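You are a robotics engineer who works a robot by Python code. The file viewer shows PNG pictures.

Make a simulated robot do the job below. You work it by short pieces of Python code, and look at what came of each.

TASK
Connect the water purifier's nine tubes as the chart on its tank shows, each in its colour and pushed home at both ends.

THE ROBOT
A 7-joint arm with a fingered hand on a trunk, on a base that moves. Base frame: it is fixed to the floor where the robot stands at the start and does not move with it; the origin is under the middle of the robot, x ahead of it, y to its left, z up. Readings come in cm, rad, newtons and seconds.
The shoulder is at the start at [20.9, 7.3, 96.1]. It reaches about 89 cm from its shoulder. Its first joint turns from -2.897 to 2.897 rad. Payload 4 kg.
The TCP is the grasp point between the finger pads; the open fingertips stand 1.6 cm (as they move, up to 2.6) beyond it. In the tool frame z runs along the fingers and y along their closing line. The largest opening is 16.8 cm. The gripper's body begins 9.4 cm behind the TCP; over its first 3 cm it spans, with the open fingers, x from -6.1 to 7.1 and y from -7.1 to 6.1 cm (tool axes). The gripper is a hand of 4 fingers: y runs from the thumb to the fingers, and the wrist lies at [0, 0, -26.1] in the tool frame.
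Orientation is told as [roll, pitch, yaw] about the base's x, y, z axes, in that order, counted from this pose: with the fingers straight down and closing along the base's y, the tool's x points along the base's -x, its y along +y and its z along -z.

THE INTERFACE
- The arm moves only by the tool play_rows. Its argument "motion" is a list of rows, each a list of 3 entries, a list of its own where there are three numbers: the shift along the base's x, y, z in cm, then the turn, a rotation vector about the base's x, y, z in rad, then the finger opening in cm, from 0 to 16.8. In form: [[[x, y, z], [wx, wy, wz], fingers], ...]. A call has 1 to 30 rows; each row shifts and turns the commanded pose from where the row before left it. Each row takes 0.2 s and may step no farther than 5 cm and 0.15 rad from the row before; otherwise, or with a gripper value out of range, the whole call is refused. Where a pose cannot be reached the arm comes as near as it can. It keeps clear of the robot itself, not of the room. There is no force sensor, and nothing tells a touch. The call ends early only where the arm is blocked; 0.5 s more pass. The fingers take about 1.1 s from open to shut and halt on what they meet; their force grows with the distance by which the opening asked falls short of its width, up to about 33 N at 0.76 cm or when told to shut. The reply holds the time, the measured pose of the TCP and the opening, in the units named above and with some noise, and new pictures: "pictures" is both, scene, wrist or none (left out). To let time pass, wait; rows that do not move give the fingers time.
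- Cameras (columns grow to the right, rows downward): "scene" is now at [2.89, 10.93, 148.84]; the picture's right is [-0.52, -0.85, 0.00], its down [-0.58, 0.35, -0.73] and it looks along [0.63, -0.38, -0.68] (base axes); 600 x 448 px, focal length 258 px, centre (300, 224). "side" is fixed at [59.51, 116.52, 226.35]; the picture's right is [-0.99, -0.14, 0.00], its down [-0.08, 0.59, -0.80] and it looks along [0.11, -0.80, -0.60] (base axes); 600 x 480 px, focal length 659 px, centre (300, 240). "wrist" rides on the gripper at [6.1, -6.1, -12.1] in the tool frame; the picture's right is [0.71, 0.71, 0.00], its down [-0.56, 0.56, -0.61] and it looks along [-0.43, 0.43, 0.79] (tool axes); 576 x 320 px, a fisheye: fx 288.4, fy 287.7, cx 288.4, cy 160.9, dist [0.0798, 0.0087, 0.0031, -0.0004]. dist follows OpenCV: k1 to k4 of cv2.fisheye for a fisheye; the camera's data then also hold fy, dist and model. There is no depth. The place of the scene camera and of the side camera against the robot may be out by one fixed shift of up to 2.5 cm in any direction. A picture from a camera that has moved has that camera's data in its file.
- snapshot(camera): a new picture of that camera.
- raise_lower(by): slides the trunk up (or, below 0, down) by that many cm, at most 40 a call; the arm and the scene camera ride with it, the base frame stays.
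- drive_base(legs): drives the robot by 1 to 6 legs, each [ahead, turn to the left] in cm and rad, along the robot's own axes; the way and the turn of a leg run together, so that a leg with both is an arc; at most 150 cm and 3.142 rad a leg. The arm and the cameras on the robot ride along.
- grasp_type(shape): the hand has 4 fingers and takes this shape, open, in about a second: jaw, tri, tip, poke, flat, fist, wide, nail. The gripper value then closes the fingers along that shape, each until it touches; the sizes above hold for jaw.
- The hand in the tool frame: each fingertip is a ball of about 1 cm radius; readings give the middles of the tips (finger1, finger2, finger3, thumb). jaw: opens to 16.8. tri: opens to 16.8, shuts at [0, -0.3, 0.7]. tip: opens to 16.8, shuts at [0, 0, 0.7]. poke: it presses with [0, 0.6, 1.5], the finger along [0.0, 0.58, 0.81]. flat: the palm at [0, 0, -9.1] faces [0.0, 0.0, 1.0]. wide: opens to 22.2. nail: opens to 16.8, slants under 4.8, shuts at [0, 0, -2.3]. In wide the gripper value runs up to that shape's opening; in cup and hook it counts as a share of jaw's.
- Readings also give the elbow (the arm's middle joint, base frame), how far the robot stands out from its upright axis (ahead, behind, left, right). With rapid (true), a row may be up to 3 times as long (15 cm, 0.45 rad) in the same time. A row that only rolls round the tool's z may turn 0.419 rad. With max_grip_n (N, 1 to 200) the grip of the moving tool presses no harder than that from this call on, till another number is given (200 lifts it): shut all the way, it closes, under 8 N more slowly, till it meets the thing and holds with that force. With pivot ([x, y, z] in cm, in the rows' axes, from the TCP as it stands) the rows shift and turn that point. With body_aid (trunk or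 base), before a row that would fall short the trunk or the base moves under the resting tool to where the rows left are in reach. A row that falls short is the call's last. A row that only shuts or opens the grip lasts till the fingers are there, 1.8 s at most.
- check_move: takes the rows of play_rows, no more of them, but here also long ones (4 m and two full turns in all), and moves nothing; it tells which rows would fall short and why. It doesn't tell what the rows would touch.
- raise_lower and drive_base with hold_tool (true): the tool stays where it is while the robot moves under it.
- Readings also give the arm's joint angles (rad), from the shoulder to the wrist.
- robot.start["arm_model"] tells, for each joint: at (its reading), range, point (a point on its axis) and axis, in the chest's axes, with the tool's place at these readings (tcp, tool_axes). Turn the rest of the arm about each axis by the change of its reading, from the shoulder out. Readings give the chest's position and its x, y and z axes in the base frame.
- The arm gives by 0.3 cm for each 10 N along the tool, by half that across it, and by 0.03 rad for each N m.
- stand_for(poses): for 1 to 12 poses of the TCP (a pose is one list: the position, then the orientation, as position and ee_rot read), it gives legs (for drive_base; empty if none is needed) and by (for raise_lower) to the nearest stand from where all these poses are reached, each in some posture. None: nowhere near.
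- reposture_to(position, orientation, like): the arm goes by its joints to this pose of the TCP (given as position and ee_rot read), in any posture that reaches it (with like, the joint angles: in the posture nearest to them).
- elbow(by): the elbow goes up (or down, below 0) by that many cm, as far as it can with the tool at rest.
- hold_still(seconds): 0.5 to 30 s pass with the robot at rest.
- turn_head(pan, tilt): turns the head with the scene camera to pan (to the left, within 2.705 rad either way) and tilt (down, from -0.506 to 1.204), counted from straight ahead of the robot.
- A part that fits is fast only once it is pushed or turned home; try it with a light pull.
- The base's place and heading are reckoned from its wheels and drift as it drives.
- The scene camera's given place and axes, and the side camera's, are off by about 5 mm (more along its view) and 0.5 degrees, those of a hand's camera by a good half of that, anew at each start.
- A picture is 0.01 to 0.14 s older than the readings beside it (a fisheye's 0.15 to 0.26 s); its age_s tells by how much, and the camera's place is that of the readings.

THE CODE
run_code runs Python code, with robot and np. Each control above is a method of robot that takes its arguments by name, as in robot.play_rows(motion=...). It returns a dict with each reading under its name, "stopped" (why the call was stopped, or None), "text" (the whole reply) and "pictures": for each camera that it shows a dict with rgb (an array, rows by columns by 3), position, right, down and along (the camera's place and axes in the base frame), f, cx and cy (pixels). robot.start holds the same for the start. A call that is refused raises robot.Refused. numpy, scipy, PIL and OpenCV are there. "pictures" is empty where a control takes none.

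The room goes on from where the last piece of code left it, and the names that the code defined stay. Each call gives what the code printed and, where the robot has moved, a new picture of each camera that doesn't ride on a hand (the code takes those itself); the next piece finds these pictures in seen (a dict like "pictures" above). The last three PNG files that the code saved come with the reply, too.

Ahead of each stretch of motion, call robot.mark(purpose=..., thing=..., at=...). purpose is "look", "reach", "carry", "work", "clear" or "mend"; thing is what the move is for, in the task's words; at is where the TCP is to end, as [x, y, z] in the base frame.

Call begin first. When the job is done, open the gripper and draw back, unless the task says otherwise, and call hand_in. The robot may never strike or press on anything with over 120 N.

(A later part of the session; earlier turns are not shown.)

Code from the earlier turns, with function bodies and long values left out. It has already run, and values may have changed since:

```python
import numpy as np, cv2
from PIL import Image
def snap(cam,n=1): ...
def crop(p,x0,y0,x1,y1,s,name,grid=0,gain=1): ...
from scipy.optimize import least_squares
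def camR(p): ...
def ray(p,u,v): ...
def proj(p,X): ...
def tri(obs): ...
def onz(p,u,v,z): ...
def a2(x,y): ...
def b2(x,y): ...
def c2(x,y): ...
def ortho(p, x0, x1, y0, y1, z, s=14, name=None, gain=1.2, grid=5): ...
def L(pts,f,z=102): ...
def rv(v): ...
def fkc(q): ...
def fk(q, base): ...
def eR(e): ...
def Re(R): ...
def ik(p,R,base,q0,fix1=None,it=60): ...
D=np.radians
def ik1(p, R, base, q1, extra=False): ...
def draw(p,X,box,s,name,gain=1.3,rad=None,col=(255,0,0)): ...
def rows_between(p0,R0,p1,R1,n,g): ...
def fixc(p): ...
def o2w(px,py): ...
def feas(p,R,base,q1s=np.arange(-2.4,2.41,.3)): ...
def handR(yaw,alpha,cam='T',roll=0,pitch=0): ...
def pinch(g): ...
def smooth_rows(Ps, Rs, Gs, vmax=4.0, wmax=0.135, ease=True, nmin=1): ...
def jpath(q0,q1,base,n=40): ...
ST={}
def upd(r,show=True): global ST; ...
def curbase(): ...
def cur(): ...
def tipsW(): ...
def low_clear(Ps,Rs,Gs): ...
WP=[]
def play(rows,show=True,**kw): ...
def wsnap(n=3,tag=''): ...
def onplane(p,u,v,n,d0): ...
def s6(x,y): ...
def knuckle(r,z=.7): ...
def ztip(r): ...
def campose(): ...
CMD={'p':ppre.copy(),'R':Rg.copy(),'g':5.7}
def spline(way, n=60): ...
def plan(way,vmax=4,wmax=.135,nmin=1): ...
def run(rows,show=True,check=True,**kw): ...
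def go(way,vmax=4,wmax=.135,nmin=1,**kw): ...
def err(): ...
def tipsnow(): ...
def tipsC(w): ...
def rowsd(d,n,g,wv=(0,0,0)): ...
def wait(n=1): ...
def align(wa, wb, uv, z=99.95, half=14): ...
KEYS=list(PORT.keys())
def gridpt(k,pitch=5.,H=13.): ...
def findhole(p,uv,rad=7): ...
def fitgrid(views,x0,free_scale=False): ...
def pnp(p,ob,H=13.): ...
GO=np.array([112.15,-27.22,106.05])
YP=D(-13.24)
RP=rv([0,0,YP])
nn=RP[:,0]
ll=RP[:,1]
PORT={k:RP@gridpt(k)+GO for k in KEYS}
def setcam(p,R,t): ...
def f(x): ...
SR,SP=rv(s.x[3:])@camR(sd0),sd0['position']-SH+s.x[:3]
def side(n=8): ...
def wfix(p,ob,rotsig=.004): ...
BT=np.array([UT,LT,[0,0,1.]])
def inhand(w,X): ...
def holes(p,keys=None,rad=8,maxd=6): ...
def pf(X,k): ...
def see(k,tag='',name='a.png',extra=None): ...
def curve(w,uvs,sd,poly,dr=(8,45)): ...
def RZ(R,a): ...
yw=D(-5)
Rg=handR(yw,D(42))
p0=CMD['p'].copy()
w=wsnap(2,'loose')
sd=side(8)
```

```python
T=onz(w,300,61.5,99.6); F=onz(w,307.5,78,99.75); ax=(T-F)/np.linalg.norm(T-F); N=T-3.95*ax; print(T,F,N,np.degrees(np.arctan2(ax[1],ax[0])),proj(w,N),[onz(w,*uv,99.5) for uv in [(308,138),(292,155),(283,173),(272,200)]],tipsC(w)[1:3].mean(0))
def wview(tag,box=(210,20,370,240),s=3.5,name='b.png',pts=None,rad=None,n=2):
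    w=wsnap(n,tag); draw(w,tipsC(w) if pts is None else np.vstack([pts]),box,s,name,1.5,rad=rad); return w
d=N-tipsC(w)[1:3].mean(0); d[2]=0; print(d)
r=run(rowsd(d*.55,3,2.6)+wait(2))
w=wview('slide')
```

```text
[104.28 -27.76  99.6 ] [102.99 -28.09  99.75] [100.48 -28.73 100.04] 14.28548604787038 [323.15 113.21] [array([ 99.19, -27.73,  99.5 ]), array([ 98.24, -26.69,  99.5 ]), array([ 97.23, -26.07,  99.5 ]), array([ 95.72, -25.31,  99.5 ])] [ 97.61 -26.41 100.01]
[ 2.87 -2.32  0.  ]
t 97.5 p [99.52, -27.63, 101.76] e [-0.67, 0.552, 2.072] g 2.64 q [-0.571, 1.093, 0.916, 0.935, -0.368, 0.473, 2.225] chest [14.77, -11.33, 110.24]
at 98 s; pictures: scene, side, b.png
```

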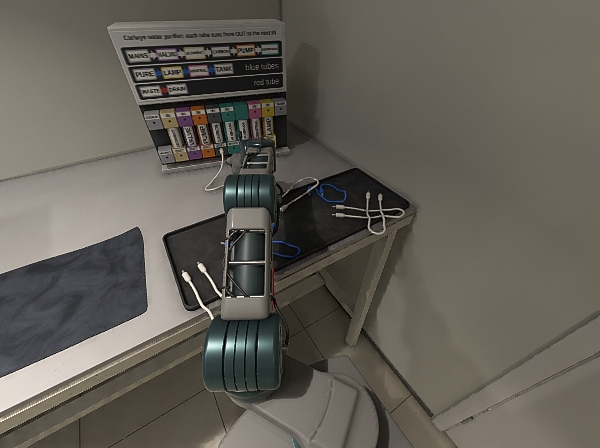

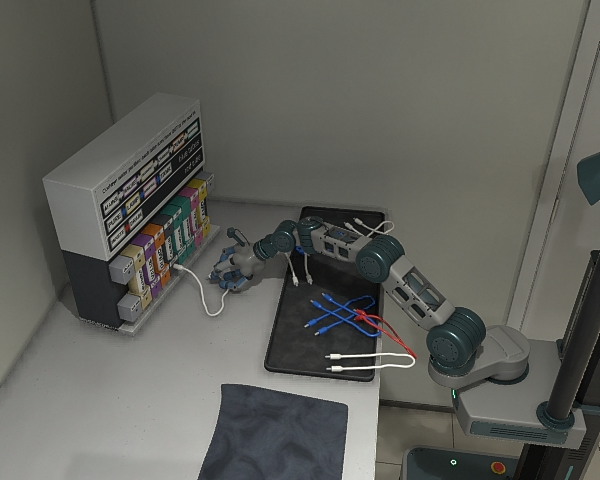

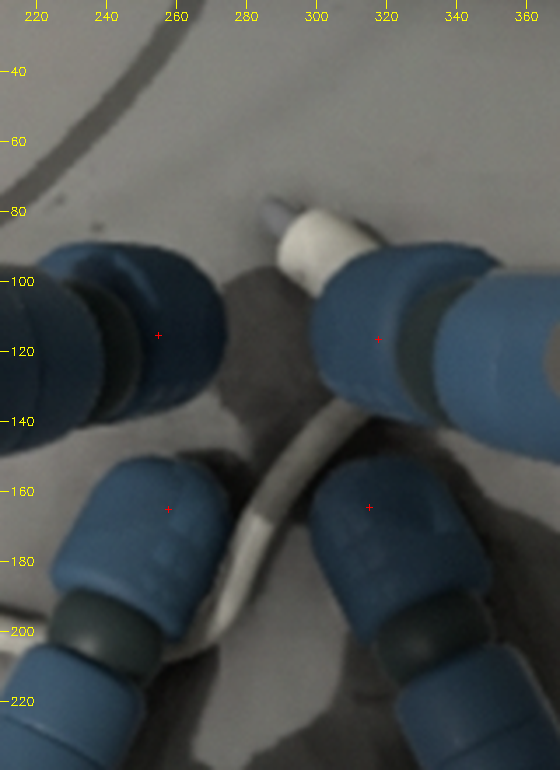

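```python
robot.mark(purpose='mend',thing='white tube',at=[103.2,-26.9,101.3])
r=run(rowsd([0,0,-.45],1,2.0)+rowsd([0,0,-.1],1,2.0)+rowsd([0,0,0],1,0),max_grip_n=12); print(ST['fingertips'],tipsW()[1:3])
p0=CMD['p'].copy()
r=go([(p0+[.3,0,2.5],Rg,0),(p0+[2.5,.3,5.2],Rg,0),(np.array([105.3,-27.2,106.3]),handR(yw,D(40)),0)],vmax=1.3); run(wait(3),False,False)
w=wview('dangle',n=1); sd=side(1); crop(sd,165,240,245,318,9,'a.png',10,1.2)
```

```text
t 99.9 p [99.66, -27.65, 101.08] e [-0.668, 0.552, 2.069] g 0.12 q [-0.572, 1.094, 0.925, 0.939, -0.365, 0.463, 2.22] chest [14.79, -11.33, 110.23]  
[[0.85, -0.05, 0.86], [0.01, 1.49, 0.45], [-1.31, 0.01, 0.43], [-0.02, -0.84, 0.79]] [[ 99.2  -28.67 100.  ]
 [ 99.44 -26.7  100.1 ]]
t 102.4 p [105.28, -27.31, 106.15] e [-0.697, 0.574, 2.055] g 0.0 q [-0.318, 0.724, 0.979, 0.67, -0.304, 0.625, 2.323] chest [14.86, -11.36, 109.95]
at 104 s; pictures: scene, side, b.png, a.png
```

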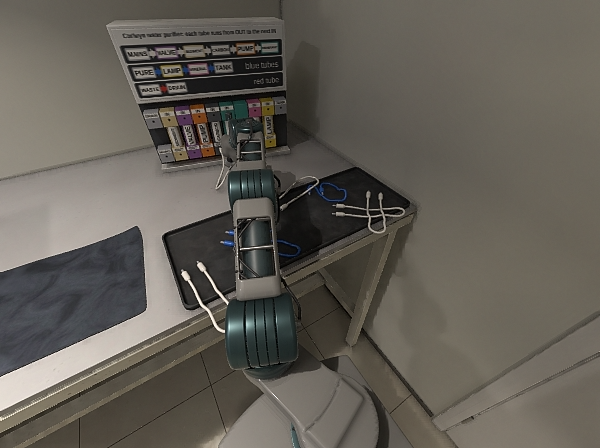

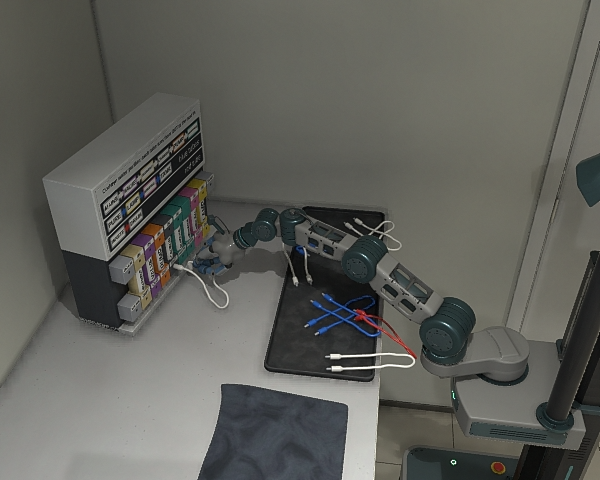

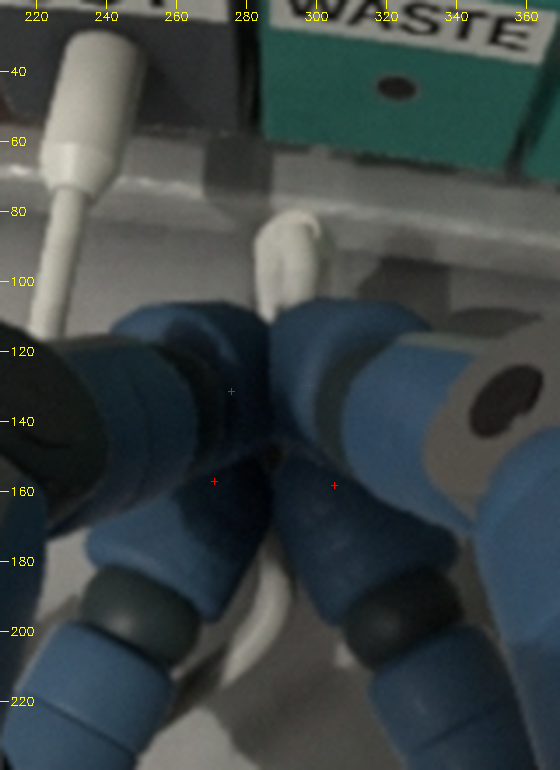

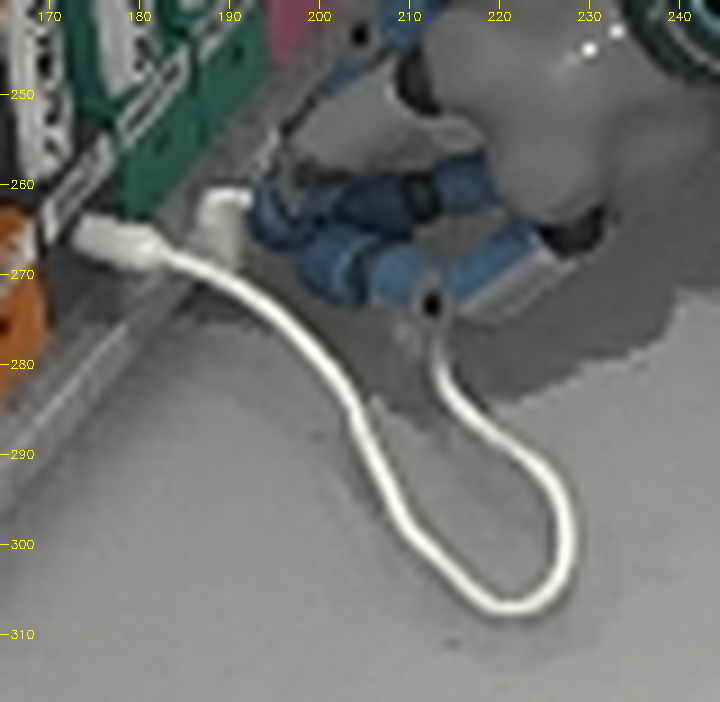

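```python
p0=CMD['p'].copy()
r=go([(p0+[-.4,0,-1.9],Rg,0),(p0+[-2.3,.15,-3.1],Rg,0),(p0+[-3.3,.2,-5.05],Rg,0)],vmax=.9); run(wait(1),False,False)
w=wview('laid3',name='a.png',n=1)
r=run(rowsd([0,0,.4],1,2.6)+rowsd([0,0,0],3,2.6)); w=wview('loose3',n=1)
```

```text
t 109.1 p [101.94, -26.93, 101.21] e [-0.661, 0.553, 2.074] g 0.0 q [-0.508, 0.979, 0.972, 0.84, -0.328, 0.51, 2.251] chest [14.77, -11.3, 110.19]  
t 110.7 p [101.92, -27.03, 101.61] e [-0.664, 0.553, 2.072] g 2.57 q [-0.504, 0.974, 0.965, 0.838, -0.328, 0.517, 2.255] chest [14.75, -11.31, 110.17]
at 111 s; pictures: scene, side, a.png, b.png
```

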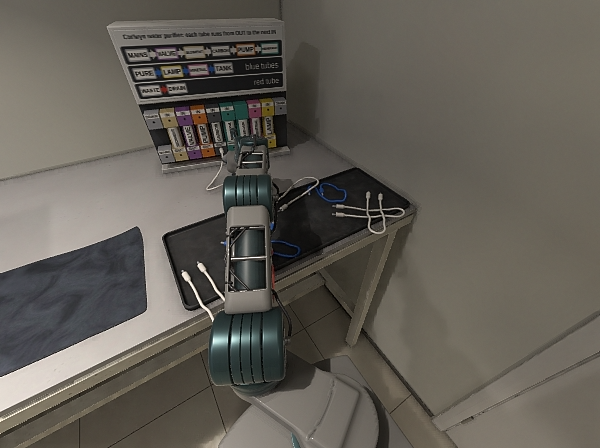

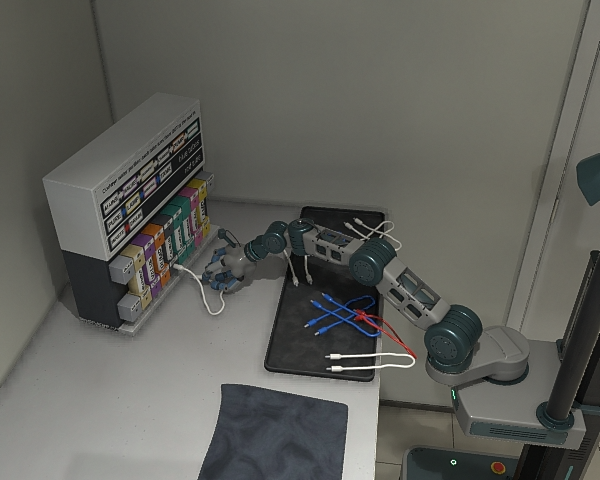

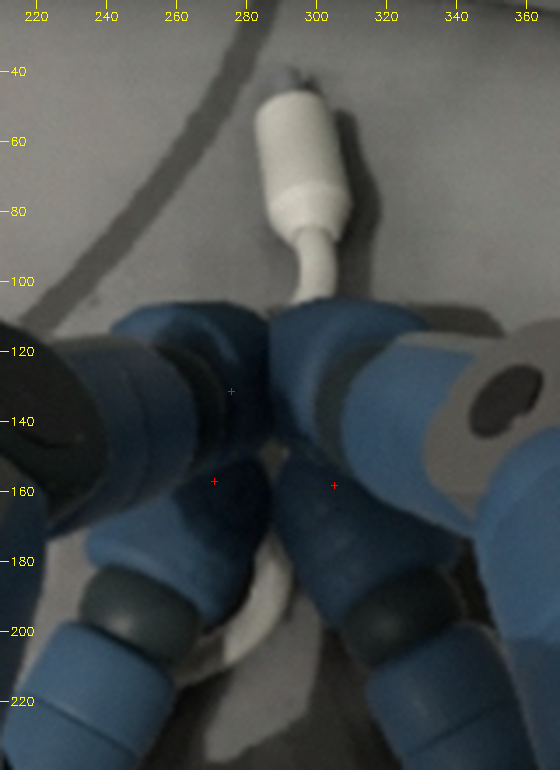

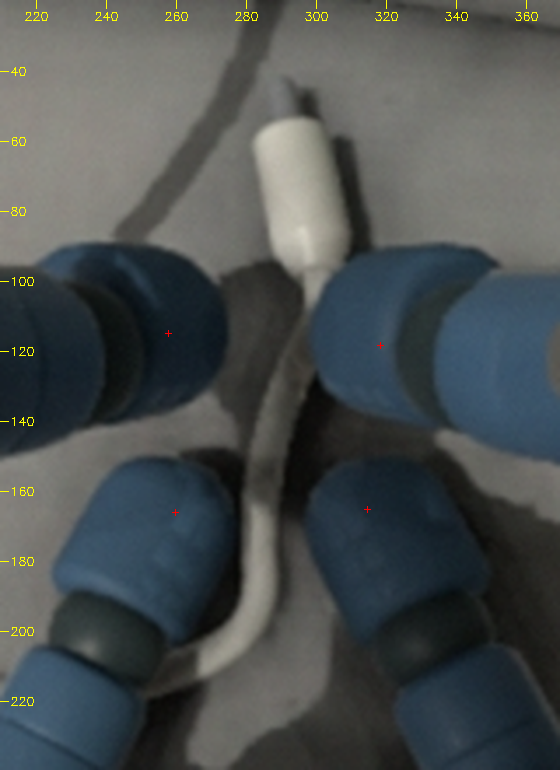

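```python
sd=side(10); crop(sd,180,255,230,300,12,'a.png',10,1.2)
T=onz(w,290,44.5,99.4); 
for z in (99.8,100.1,100.4): N=onz(w,299.5,97,z); print(T,N,np.linalg.norm(T-N),proj(sd,T),proj(sd,N))
```

```text
[109.41 -27.68  99.4 ] [105.41 -27.9   99.8 ] 4.020173196514782 [190.14 277.71] [203.37 277.38]
[109.41 -27.68  99.4 ] [105.29 -27.87 100.1 ] 4.181404850203606 [190.14 277.71] [203.67 276.69]
[109.41 -27.68  99.4 ] [105.17 -27.85 100.4 ] 4.360975564666755 [190.14 277.71] [203.97 276.  ]
at 111 s; pictures: a.png
```

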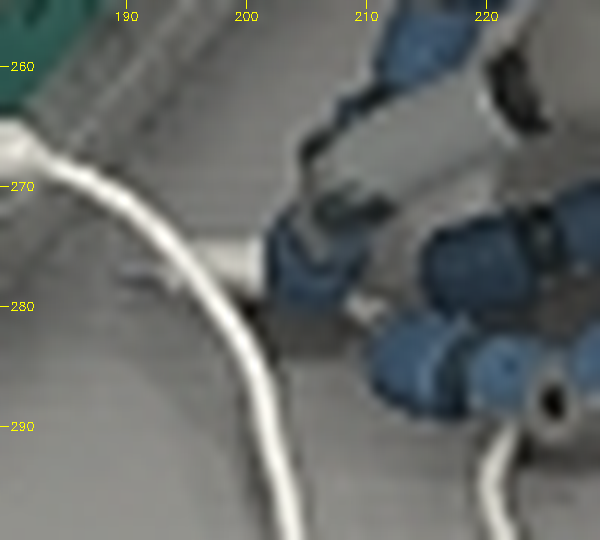

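```python
robot.mark(purpose='reach',thing='white tube',at=[106.6,-27.8,101.7])
yw=D(2); Rg=handR(yw,D(35)); off=campose()[0]-CMD['p']; print(off)
G0=np.array([106.25,-27.85,100.05])-[off[0],off[1],0]; pg=G0-Rg@pinch(2.7); print(pg)
p0=CMD['p'].copy()
r=run(rowsd([.2,0,1.2],1,3.8),show=False,check=False); r=go([((p0+pg)/2+[0,0,1.4],Rg,3.8),(pg+[0,0,.9],Rg,3.8),(pg+[0,0,.25],Rg,3.8)],vmax=1.5); run(wait(1),False,False)
w=wview('astride',(220,60,360,220),4); print(err(),tipsC(w)[1:3])
```

```text
[-0.11  0.15 -0.12]
[106.69 -27.98 101.75]
t 112.7 p [106.62, -28.02, 102.07] e [-0.789, 0.617, 2.12] g 3.7 q [-0.278, 0.75, 1.091, 0.679, -0.457, 0.438, 2.25] chest [14.75, -11.3, 110.17]  
(array([-0.13,  0.23,  0.08]), array([ 0.  ,  0.  , -0.01])) [[105.93 -29.78 100.11]
 [105.91 -25.82 100.18]]
at 114 s; pictures: scene, side, b.png
```

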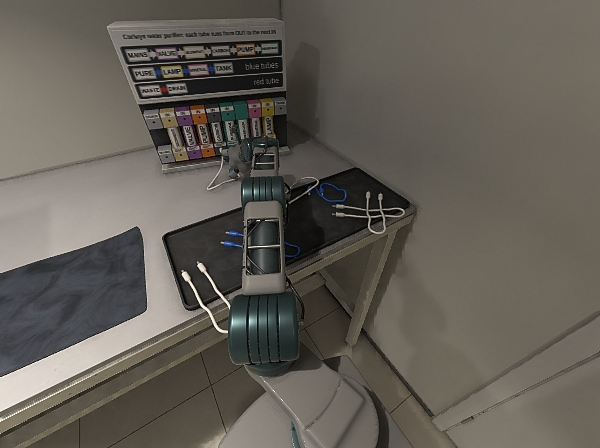

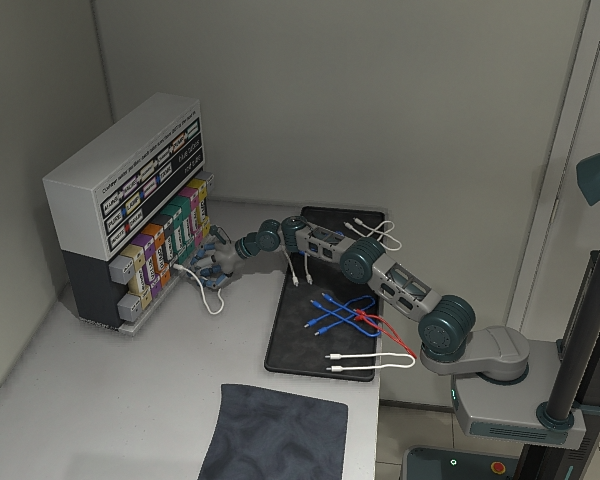

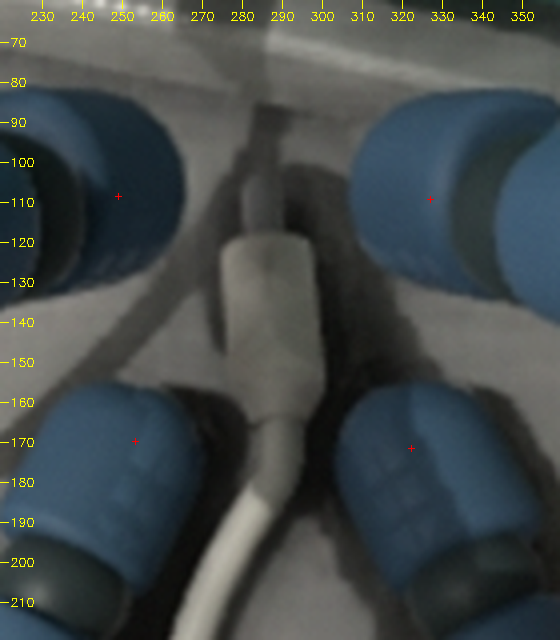

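```python
dv=np.array([np.cos(yw),np.sin(yw),0]); lv=np.array([-dv[1],dv[0],0])
r=run(rowsd(.45*dv+[0,0,.2],1,3.8)+rowsd(.5*dv+[0,0,-.25],1,3.8)+wait(2))
w=wview('astride',(220,60,360,220),4); print(err(),tipsC(w)[1:3])
```

```text
t 114.6 p [107.56, -27.94, 102.09] e [-0.789, 0.616, 2.122] g 3.79 q [-0.222, 0.67, 1.115, 0.632, -0.443, 0.456, 2.267] chest [14.73, -11.3, 110.17]  
(array([-0.08,  0.16,  0.  ]), array([ 0.  ,  0.  , -0.01])) [[107.08 -29.77  99.93]
 [106.98 -25.82  99.95]]
at 115 s; pictures: scene, side, b.png
```

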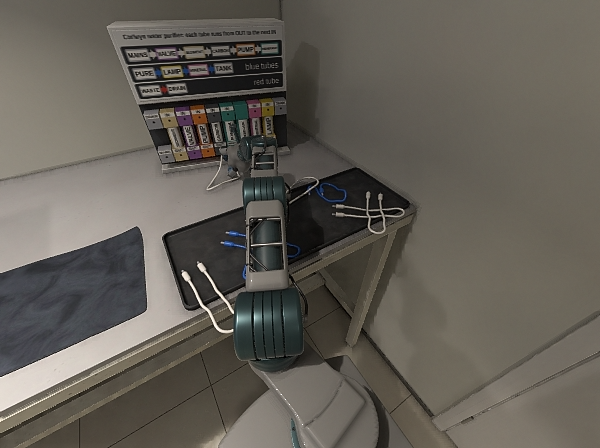

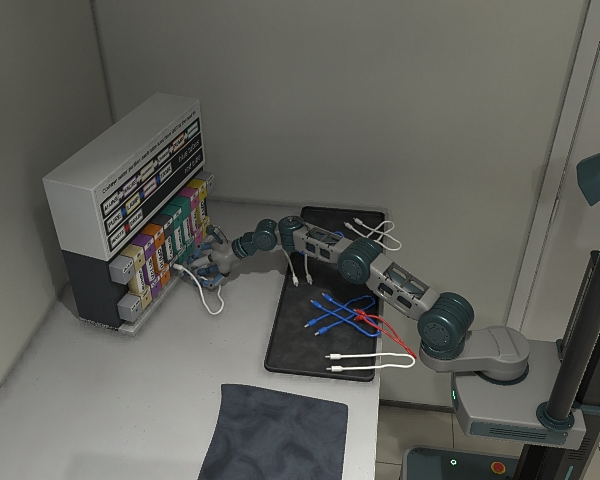

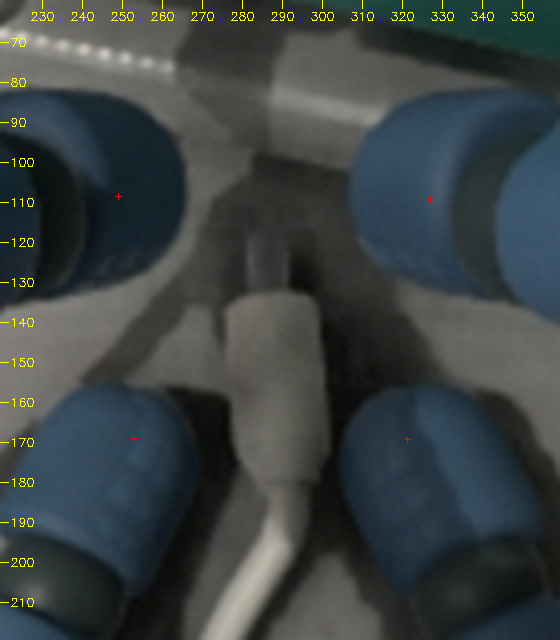

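```python
r=run(rowsd([0,0,-.25],1,3.8)+rowsd([0,0,-.05],1,1.8)+rowsd([0,0,0],2,1.8),max_grip_n=15); print(ST['fingertips'])
w=wview('pinched',(220,60,360,220),4,'a.png')
robot.mark(purpose='carry',thing='white tube',at=[float(x) for x in PORT['t3']-3*nn])
r=run(rowsd([-.3,0,1],1,1.8)+rowsd([-1.5,0,3.5],2,1.8)+wait(2)); print(ST['fingertips'])
w=wview('lifted',(220,60,360,220),4); sd=side(8); crop(sd,170,240,235,300,10,'c.png',10,1.2)
```

```text
t 116.1 p [107.54, -27.9, 101.52] e [-0.791, 0.617, 2.122] g 2.4 q [-0.229, 0.681, 1.121, 0.639, -0.442, 0.443, 2.26] chest [14.78, -11.31, 110.17]  
[[0.77, -0.02, -0.05], [-0.1, 1.85, 0.49], [-1.83, 0.07, 0.57], [0.01, -1.18, 0.23]]
t 117.3 p [105.67, -27.78, 105.79] e [-0.791, 0.617, 2.12] g 2.4 q [-0.279, 0.763, 1.009, 0.684, -0.485, 0.503, 2.288] chest [14.77, -11.37, 109.84]  
[[0.77, -0.02, -0.05], [-0.1, 1.85, 0.49], [-1.83, 0.07, 0.57], [0.01, -1.18, 0.23]]
at 117 s; pictures: scene, side, a.png, b.png, c.png
```

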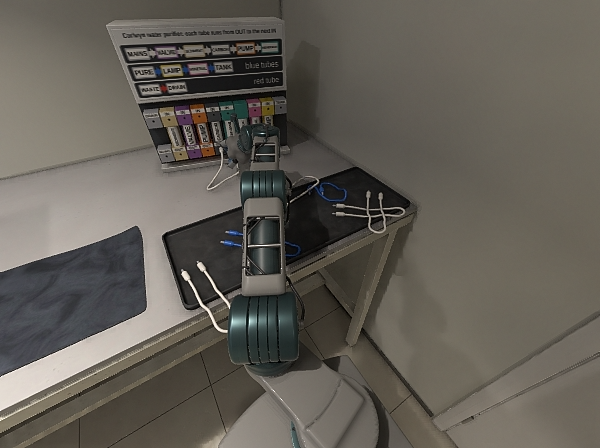

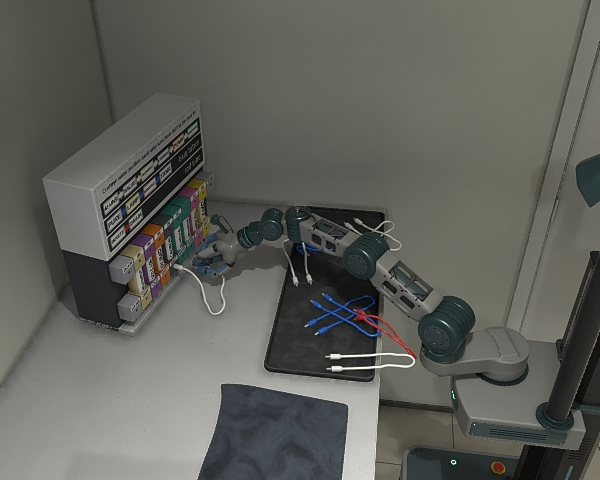

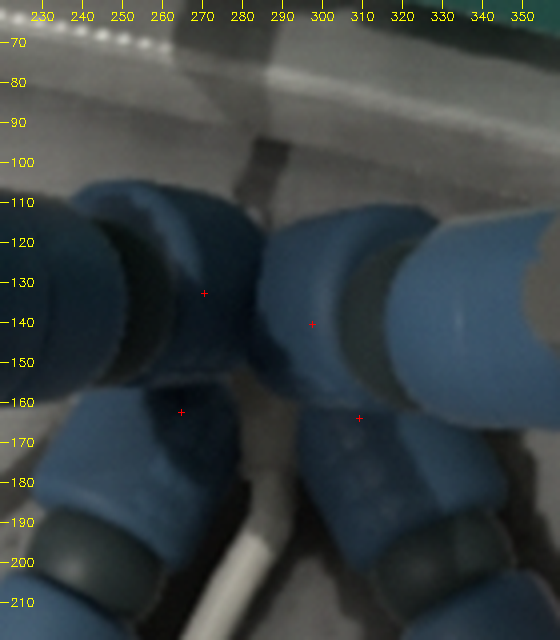

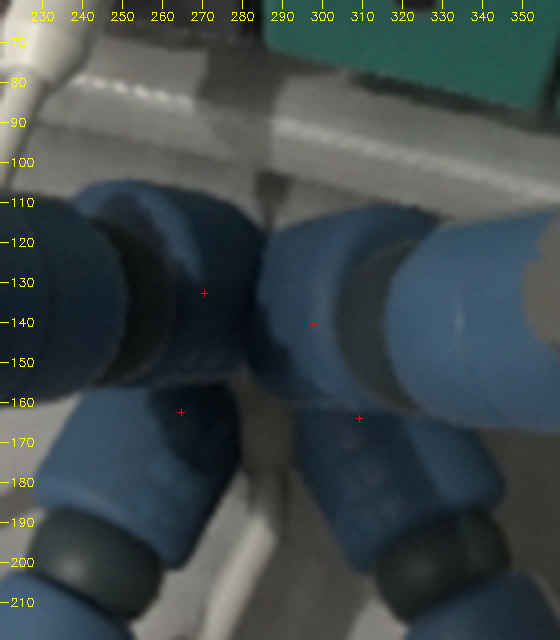

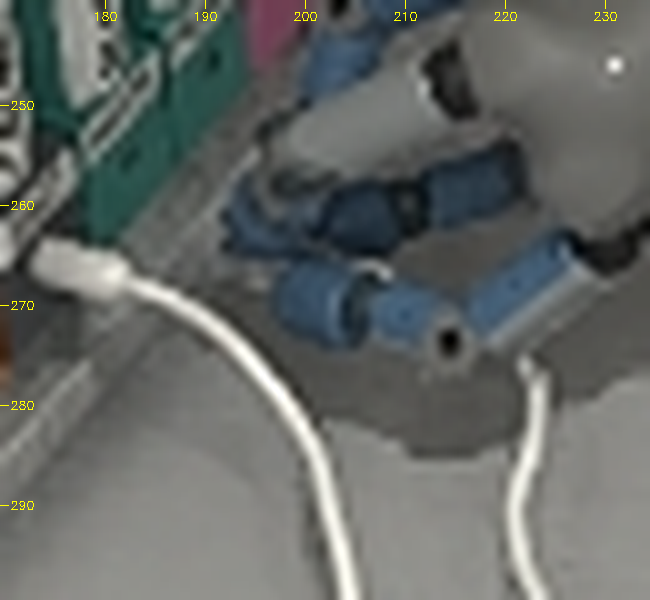

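```python
sd=side(6)
for uv in [(379.3,390),(377.7,420),(375.5,470),(381.3,300)]: print(onz(sd,*uv,99.05))
b=curbase(); pts=fk(np.array(ST['joint angles']),b)[2]; print(pts[:3])
circ=np.array([[pts[1][0]+6.5*np.cos(a),pts[1][1]+6.5*np.sin(a),z] for a in np.arange(0,6.28,.3) for z in (95,99)])
edge=np.array([[52.5,y,99.05] for y in range(-20,30,3)])
draw(sd,np.vstack([circ,edge]),(350,290,500,430),6,'a.png',1.2)
```

```text
[52.31  7.3  99.05]
[52.35 16.4  99.05]
[52.32 29.88 99.05]
[ 52.93 -25.86  99.05]
[[ 20.77 -11.43  93.87]
 [ 36.77  -6.99 101.87]
 [ 36.77  -6.99 109.85]]
at 117 s; pictures: a.png
```

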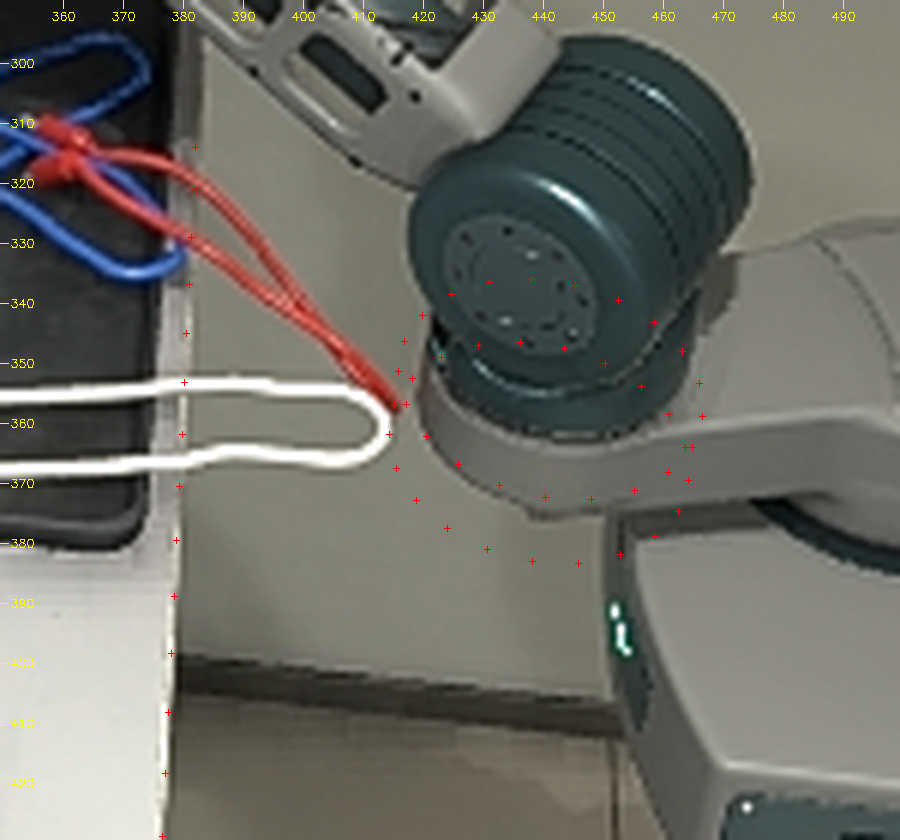

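```python
robot.mark(purpose='carry',thing='white tube',at=[float(x) for x in CMD['p']])
r=upd(robot.drive_base(legs=[[3.2,-1.05],[9,0],[.8,.45]],hold_tool=True)); print(ST['robot x, y, heading'],curbase(),ST['fingertips'])
CMD['p'],CMD['R']=cur(); print(fk(np.array(ST['joint angles']),curbase())[2][:2])
w=wsnap(3,'after drive2'); draw(w,np.array(list(PORT.values())),(0,0,576,320),1.7,'a.png',1.4)
```

```text
t 133.9 p [105.8, -28.22, 105.84] e [-0.79, 0.617, 2.124] g 2.28 q [-1.309, 1.028, 0.675, 1.297, -0.326, 0.236, 2.203] chest [22.08, -21.53, 110.44]  
[21.66, -21.38, -0.638] [22.08, -21.53, np.float64(-0.6387809550408193), 110.44] [[0.71, -0.05, 0.09], [0.08, 1.74, 0.43], [-1.83, 0.07, 0.57], [0.01, -1.18, 0.23]]
[[ 26.89 -25.12  94.47]
 [ 39.9  -14.81 102.47]]
at 134 s; pictures: scene, side, a.png
```

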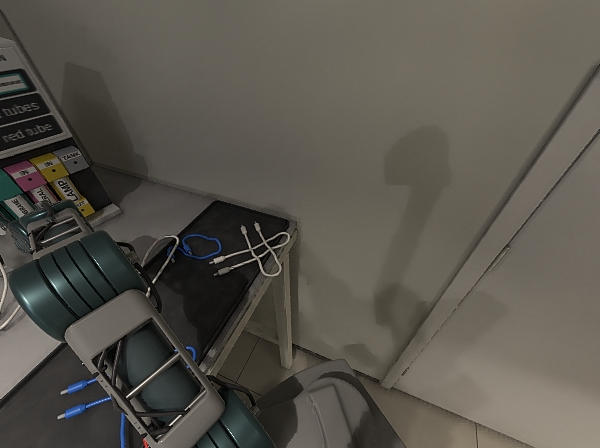

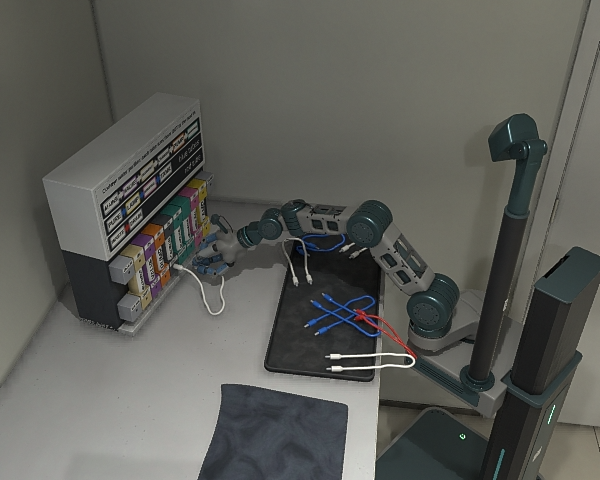

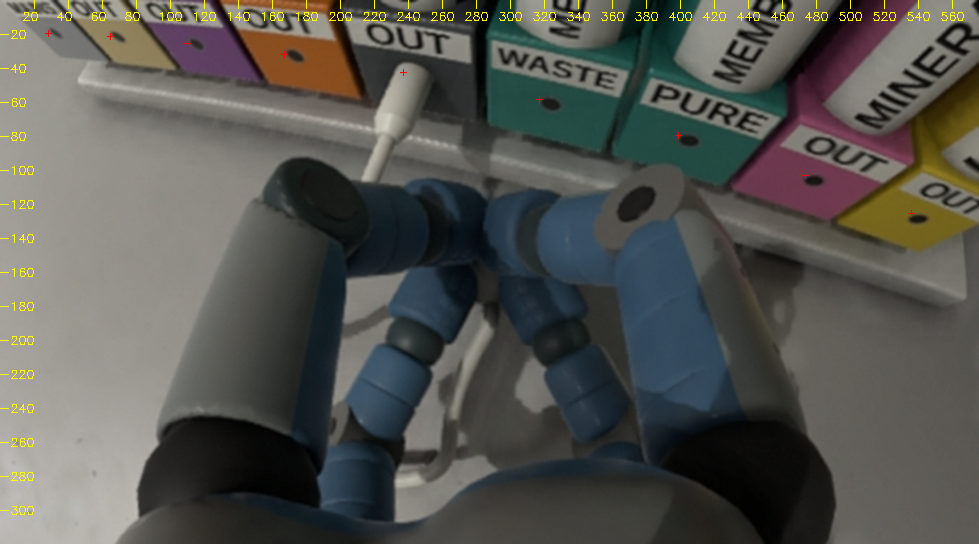

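```python
def rereg(w,ob):
    global GO,YP,RP,nn,ll,PORT,SR,SP
    def f(x):
        R=rv([0,0,YP+x[3]]); c=setcam(w,rv(np.r_[x[4:6],0])@camR(w),w['position']); return np.r_[np.concatenate([(proj(c,R@gridpt(k)+GO+x[:3])-uv)/.2 for k,uv in ob.items()]),x[2]/.1,x[3]/.02,x[4:6]/.003]
    s=least_squares(f,np.zeros(6),loss='soft_l1'); x=s.x; print('rereg',x[:3],np.degrees(x[3]),'res',np.abs(s.fun[:-4]).max()*.2)
    Rz=rv([0,0,x[3]]); t=np.r_[x[:2],0]; SP=Rz@(SP-GO)+GO+t; SR=Rz@SR; GO=GO+t; YP+=x[3]; RP=rv([0,0,YP]); nn=RP[:,0]; ll=RP[:,1]; PORT={k:RP@gridpt(k)+GO for k in KEYS}
ob={k:findhole(w,np.array(uv)/1.7,8)[0] for k,uv in {'b1':(115,37),'b2':(196,44),'b3':(295,56),'b5':(550,103),'b6':(689,140),'b7':(814,180),'b8':(918,218)}.items()}
rereg(w,ob); print(GO,np.degrees(YP))
w=wfix(w,ob); print(w['corr'],w['res'])
crop(w,250,130,330,210,8,'a.png',10,2.2)
# plug in the hand, from the picture before pinching
pin=np.array(ST['fingertips'])[1:3].mean(0); print('pinch',BT@pin)
```

```text
rereg [-0.08 -0.42 -0.08] -0.22783246478276148 res 0.0641569234413879
[112.07 -27.64 106.05] -13.467832464782761
[ 0.01 -0.    0.09  0.   -0.   -0.  ] 0.06253286527096691
pinch [-1.26 -0.02  0.5 ]
at 134 s; pictures: a.png
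```

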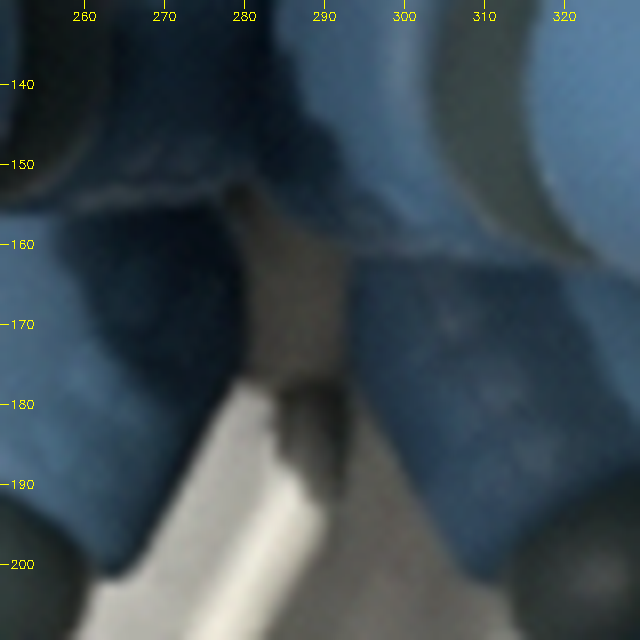

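```python
TIP=BT.T@np.array([.2,0,3.35])
Rb=handR(YP,D(35),roll=D(22)); pB=PORT['t3']-2.5*nn-Rb@TIP
b=curbase()
for dd in (0,4): 
    f_=feas(pB+dd*nn,Rb,b,np.arange(-1.2,-.2,.1)); print(f_[:1])
robot.mark(purpose='carry',thing='white tube',at=[float(x) for x in pB+3.6*nn])
rows=plan([(np.array([103.5,-26,112.]),handR(D(-5),D(35),roll=D(8)),1.8),(pB-2.5*nn+[0,0,-.7],Rb,1.8),(pB,Rb,1.8)],vmax=3)
print(robot.check_move(motion=rows+rowsd(4.2*nn,4,1.8))['text'])
```

```text
[(np.float64(0.9), np.float64(-0.7), array([-0.7 , -0.04,  0.43,  1.2 ,  0.08,  0.5 ,  2.82]))]
[(np.float64(0.58), np.float64(-0.7), array([-0.7 , -0.01,  0.64,  0.88,  0.05,  0.62,  2.81]))]
every row is in reach
fingertips at the last pose, as now bent (base frame): [[112.6, -21.4, 120.9], [111.9, -21.3, 119.1], [112.5, -19.0, 120.0], [113.2, -20.3, 121.6]]
at 134 s; pictures: scene, side
```

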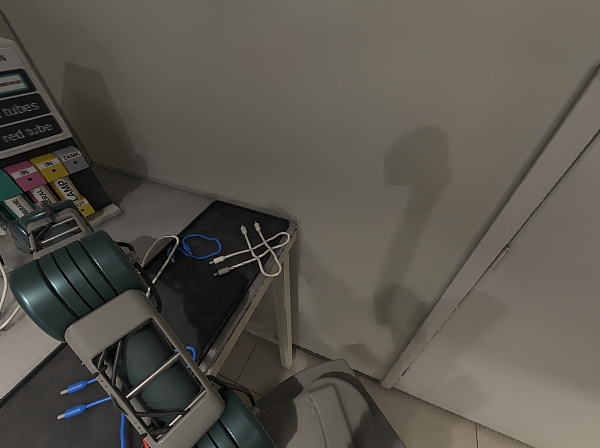

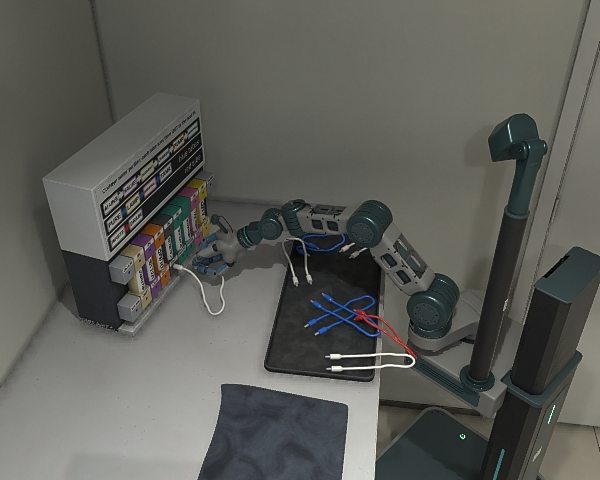

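```python
r=run(rows+wait(1))
upd(robot.turn_head(pan=.45,tilt=.62),False)
def see(k,tag='',name='a.png',wbox=(250,70,330,150),gain=1.8):
    import os
    w=wsnap(4,tag); ob=holes(w,[x for x in KEYS if x not in USED])
    if len(ob)>=2: w=wfix(w,ob)
    Xp=w['pt']+w['Rt']@TIP; print(tag,list(ob),'res',round(w.get('res',-1),2),'tip',pf(Xp,k),'off cmd',RP.T@(w['pt']-CMD['p']),'chest',RP.T@(np.array(ST['chest position'])-CH0),ST['fingertips'])
    draw(w,[Xp,PORT[k]],wbox,560/(wbox[3]-wbox[1]),'_1.png',gain,rad=[.25,.31])
    sd=side(12); u=np.round(proj(sd,PORT[k])).astype(int); draw(sd,[Xp,PORT[k]],(u[0]-8,u[1]-14,u[0]+24,u[1]+14),20,'_2.png',1.3)
    Image.fromarray(np.hstack([np.array(Image.open('_1.png')),np.array(Image.open('_2.png'))])).save(name); os.remove('_1.png'); os.remove('_2.png')
    return w,sd
USED={'b4'}; CH0=np.array(ST['chest position'])
w,sd=see('t3','pre t3')
```

```text
t 136.0 p [108.32, -19.66, 120.72] e [-0.981, 0.275, 1.774] g 2.28 q [-1.232, 0.714, 0.579, 0.97, -0.145, 0.586, 2.819] chest [22.06, -21.5, 110.44]  
pre t3 ['t0', 't2', 't3', 't4', 't5', 'b6'] res 0.1 tip [-2.51 -0.03  0.03] off cmd [ 0.   -0.03  0.04] chest [0. 0. 0.] [[0.71, -0.05, 0.09], [0.0, 1.78, 0.51], [-1.83, 0.07, 0.57], [0.01, -1.18, 0.23]]
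at 138 s; pictures: scene, side, a.png
```

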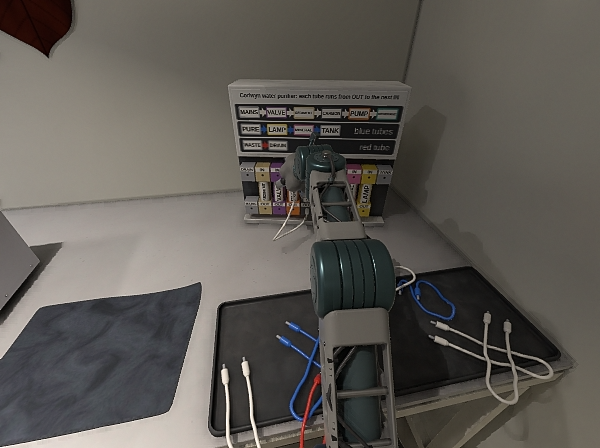

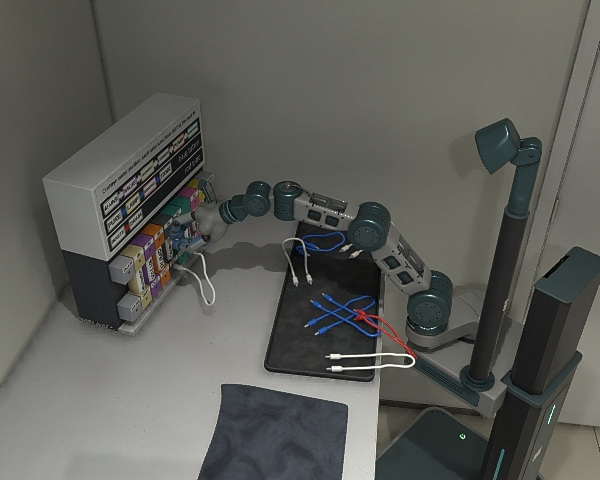

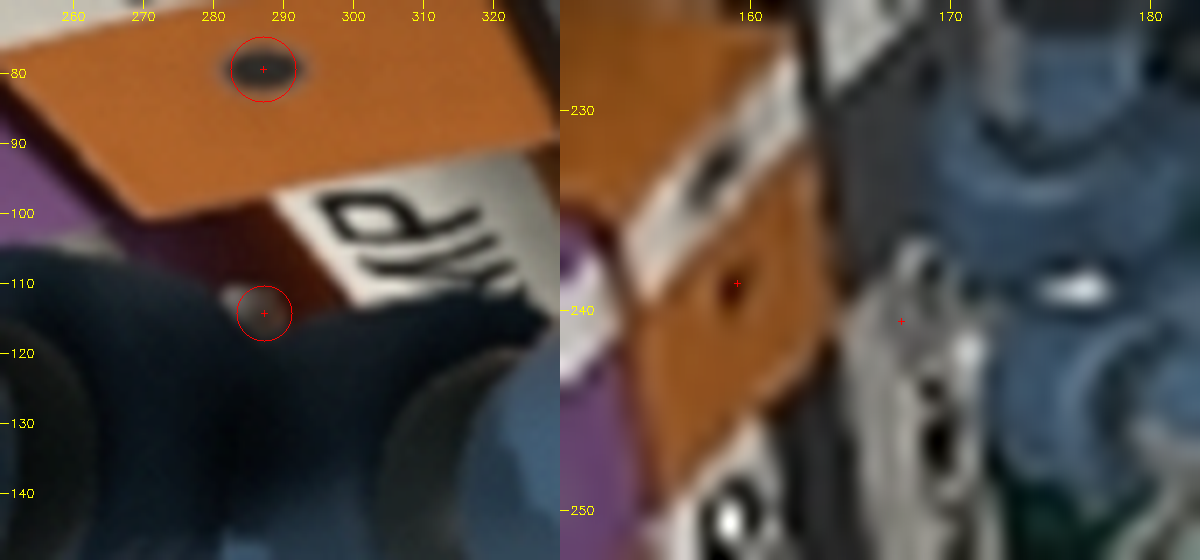

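```python
def tipfromray(w,uv):
    global TIP
    o,d=ray(w,*uv); X0=w['pt']+w['Rt']@TIP; X=o+d*((X0-o)@d); TIP=w['Rt'].T@(X-w['pt']); return X
def tiptri(w,uv,sd,uv2):
    global TIP
    X,e=tri([(w,*uv),(sd,*uv2)]); o,d=ray(w,*uv); X=o+d*((X-o)@d); TIP=w['Rt'].T@(X-w['pt']); print('tip in hand',BT@TIP,e); return X
X=tipfromray(w,(285.3,114.3))
r=run(rowsd(PORT['t3']-.7*nn-X,2,1.8)+wait(2))
w,sd=see('t3','near t3',wbox=(260,85,315,135))
```

```text
t 138.7 p [110.23, -20.28, 120.65] e [-0.982, 0.275, 1.772] g 2.27 q [-1.161, 0.628, 0.649, 0.859, -0.133, 0.627, 2.824] chest [22.08, -21.52, 110.44]  
near t3 ['t5'] res -1 tip [-0.8   0.1  -0.13] off cmd [-0.11  0.08 -0.09] chest [ 0.01 -0.01  0.  ] [[0.71, -0.05, 0.09], [0.0, 1.78, 0.51], [-1.83, 0.07, 0.57], [0.01, -1.18, 0.23]]
at 139 s; pictures: scene, side, a.png
```

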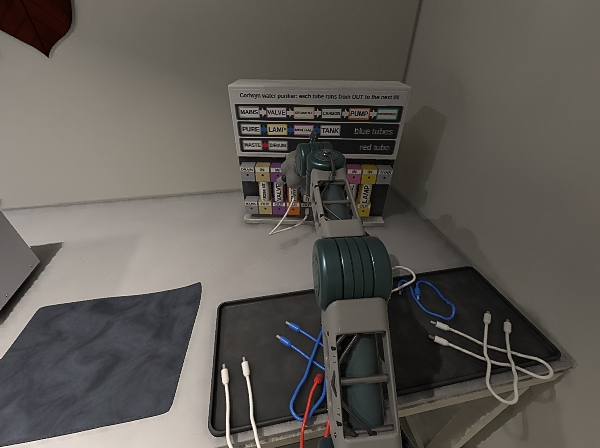

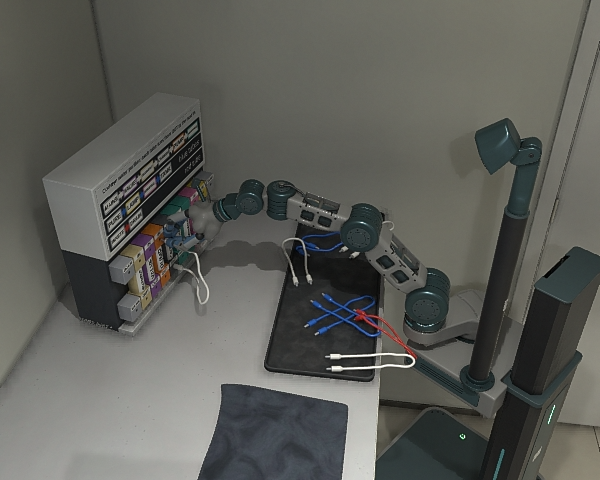

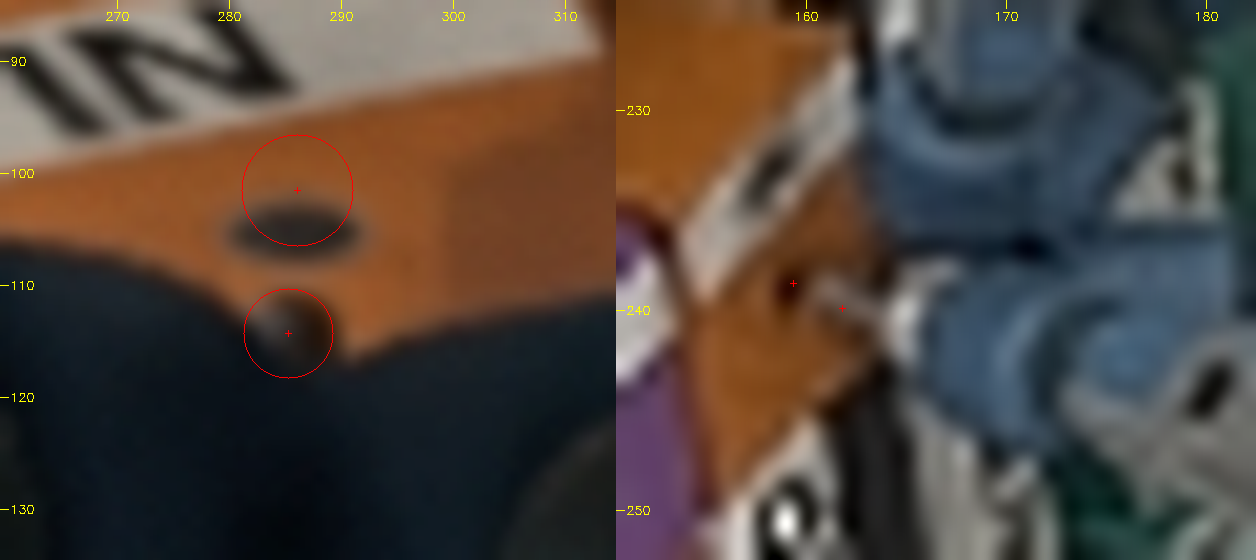

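```python
def holes(p,keys=None,rng=.7,thr=.80):
    ob={}; s=.04; n=int((rng+.62)/s); g=np.arange(-n,n+1)*s; GX,GY=np.meshgrid(g,g)
    m=int(.62/s); t=np.arange(-m,m+1)*s; TX,TY=np.meshgrid(t,t); tem=cv2.GaussianBlur((np.hypot(TX,TY)>.33).astype(np.float32),(0,0),1.6)
    gray=p['rgb'].astype(np.float32).max(2)
    for k in (keys or KEYS):
        uv=proj(p,PORT[k])
        if not(8<uv[0]<568 and 8<uv[1]<312): continue
        Pp=PORT[k]+GX[...,None]*ll+GY[...,None]*np.array([0,0,1.]); mm=proj(p,Pp).astype(np.float32)
        im=cv2.remap(gray,mm[...,0],mm[...,1],cv2.INTER_CUBIC,borderMode=cv2.BORDER_REPLICATE)
        c=cv2.matchTemplate(im,tem,cv2.TM_CCOEFF_NORMED); iy,ix=np.unravel_index(c.argmax(),c.shape)
        if c.max()<thr or not(0<iy<c.shape[0]-1 and 0<ix<c.shape[1]-1): continue
        pt=im[iy:iy+2*m+1,ix:ix+2*m+1]
        if pt[m-2:m+3,m-2:m+3].mean()>.7*np.median(pt[tem>.95]): continue
        sub=lambda a,b,c_:(a-c_)/(2*(a-2*b+c_))
        dx=(ix+sub(c[iy,ix-1],c[iy,ix],c[iy,ix+1])+m-n)*s; dy=(iy+sub(c[iy-1,ix],c[iy,ix],c[iy+1,ix])+m-n)*s
        ob[k]=proj(p,PORT[k]+dx*ll+[0,0,dy])
    return ob
w0_=WP[-1]; ob=holes(w0_,[x for x in KEYS if x not in USED]); print(ob); w=wfix(w0_,ob); print(w['corr'],w['res'],RP.T@(w['pt']-CMD['p']))
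X=tiptri(w,(285.4,114.4),sd,(161.5,238.8)); print(pf(X,'t3'))
```

```text
{'t0': array([125.61, 140.08]), 't3': array([285.94, 105.38]), 't5': array([456.5 ,  78.27]), 'b6': array([486.95, 144.19])}
[ 0.21 -0.12  0.22 -0.    0.    0.  ] 0.04744024129166747 [ 0.07 -0.01  0.1 ]
tip in hand [0.24 0.12 3.25] [0.02, 0.02]
[-0.69 -0.02  0.14]
at 139 s; pictures: none, as the robot has not moved
```

```python
robot.mark(purpose='work',thing='white tube',at=[float(x) for x in CMD['p']+2*nn])
r=run(rowsd(.25*nn+[0,0,-.13],1,1.8)+rowsd(1.15*nn,3,1.8)+wait(2))
w,sd=see('t3','in t3',wbox=(260,85,315,135))
```

```text
t 140.4 p [111.36, -20.44, 120.59] e [-0.979, 0.275, 1.771] g 2.27 q [-1.103, 0.553, 0.7, 0.771, -0.122, 0.665, 2.829] chest [22.12, -21.47, 110.39]  
in t3 ['t5', 'b7'] res 0.02 tip [0.5  0.05 0.23] off cmd [-0.15  0.06  0.32] chest [ 0.04  0.05 -0.05] [[0.71, -0.05, 0.09], [0.0, 1.78, 0.51], [-1.72, -0.04, 0.45], [0.01, -1.18, 0.23]]
at 141 s; pictures: scene, side, a.png
```

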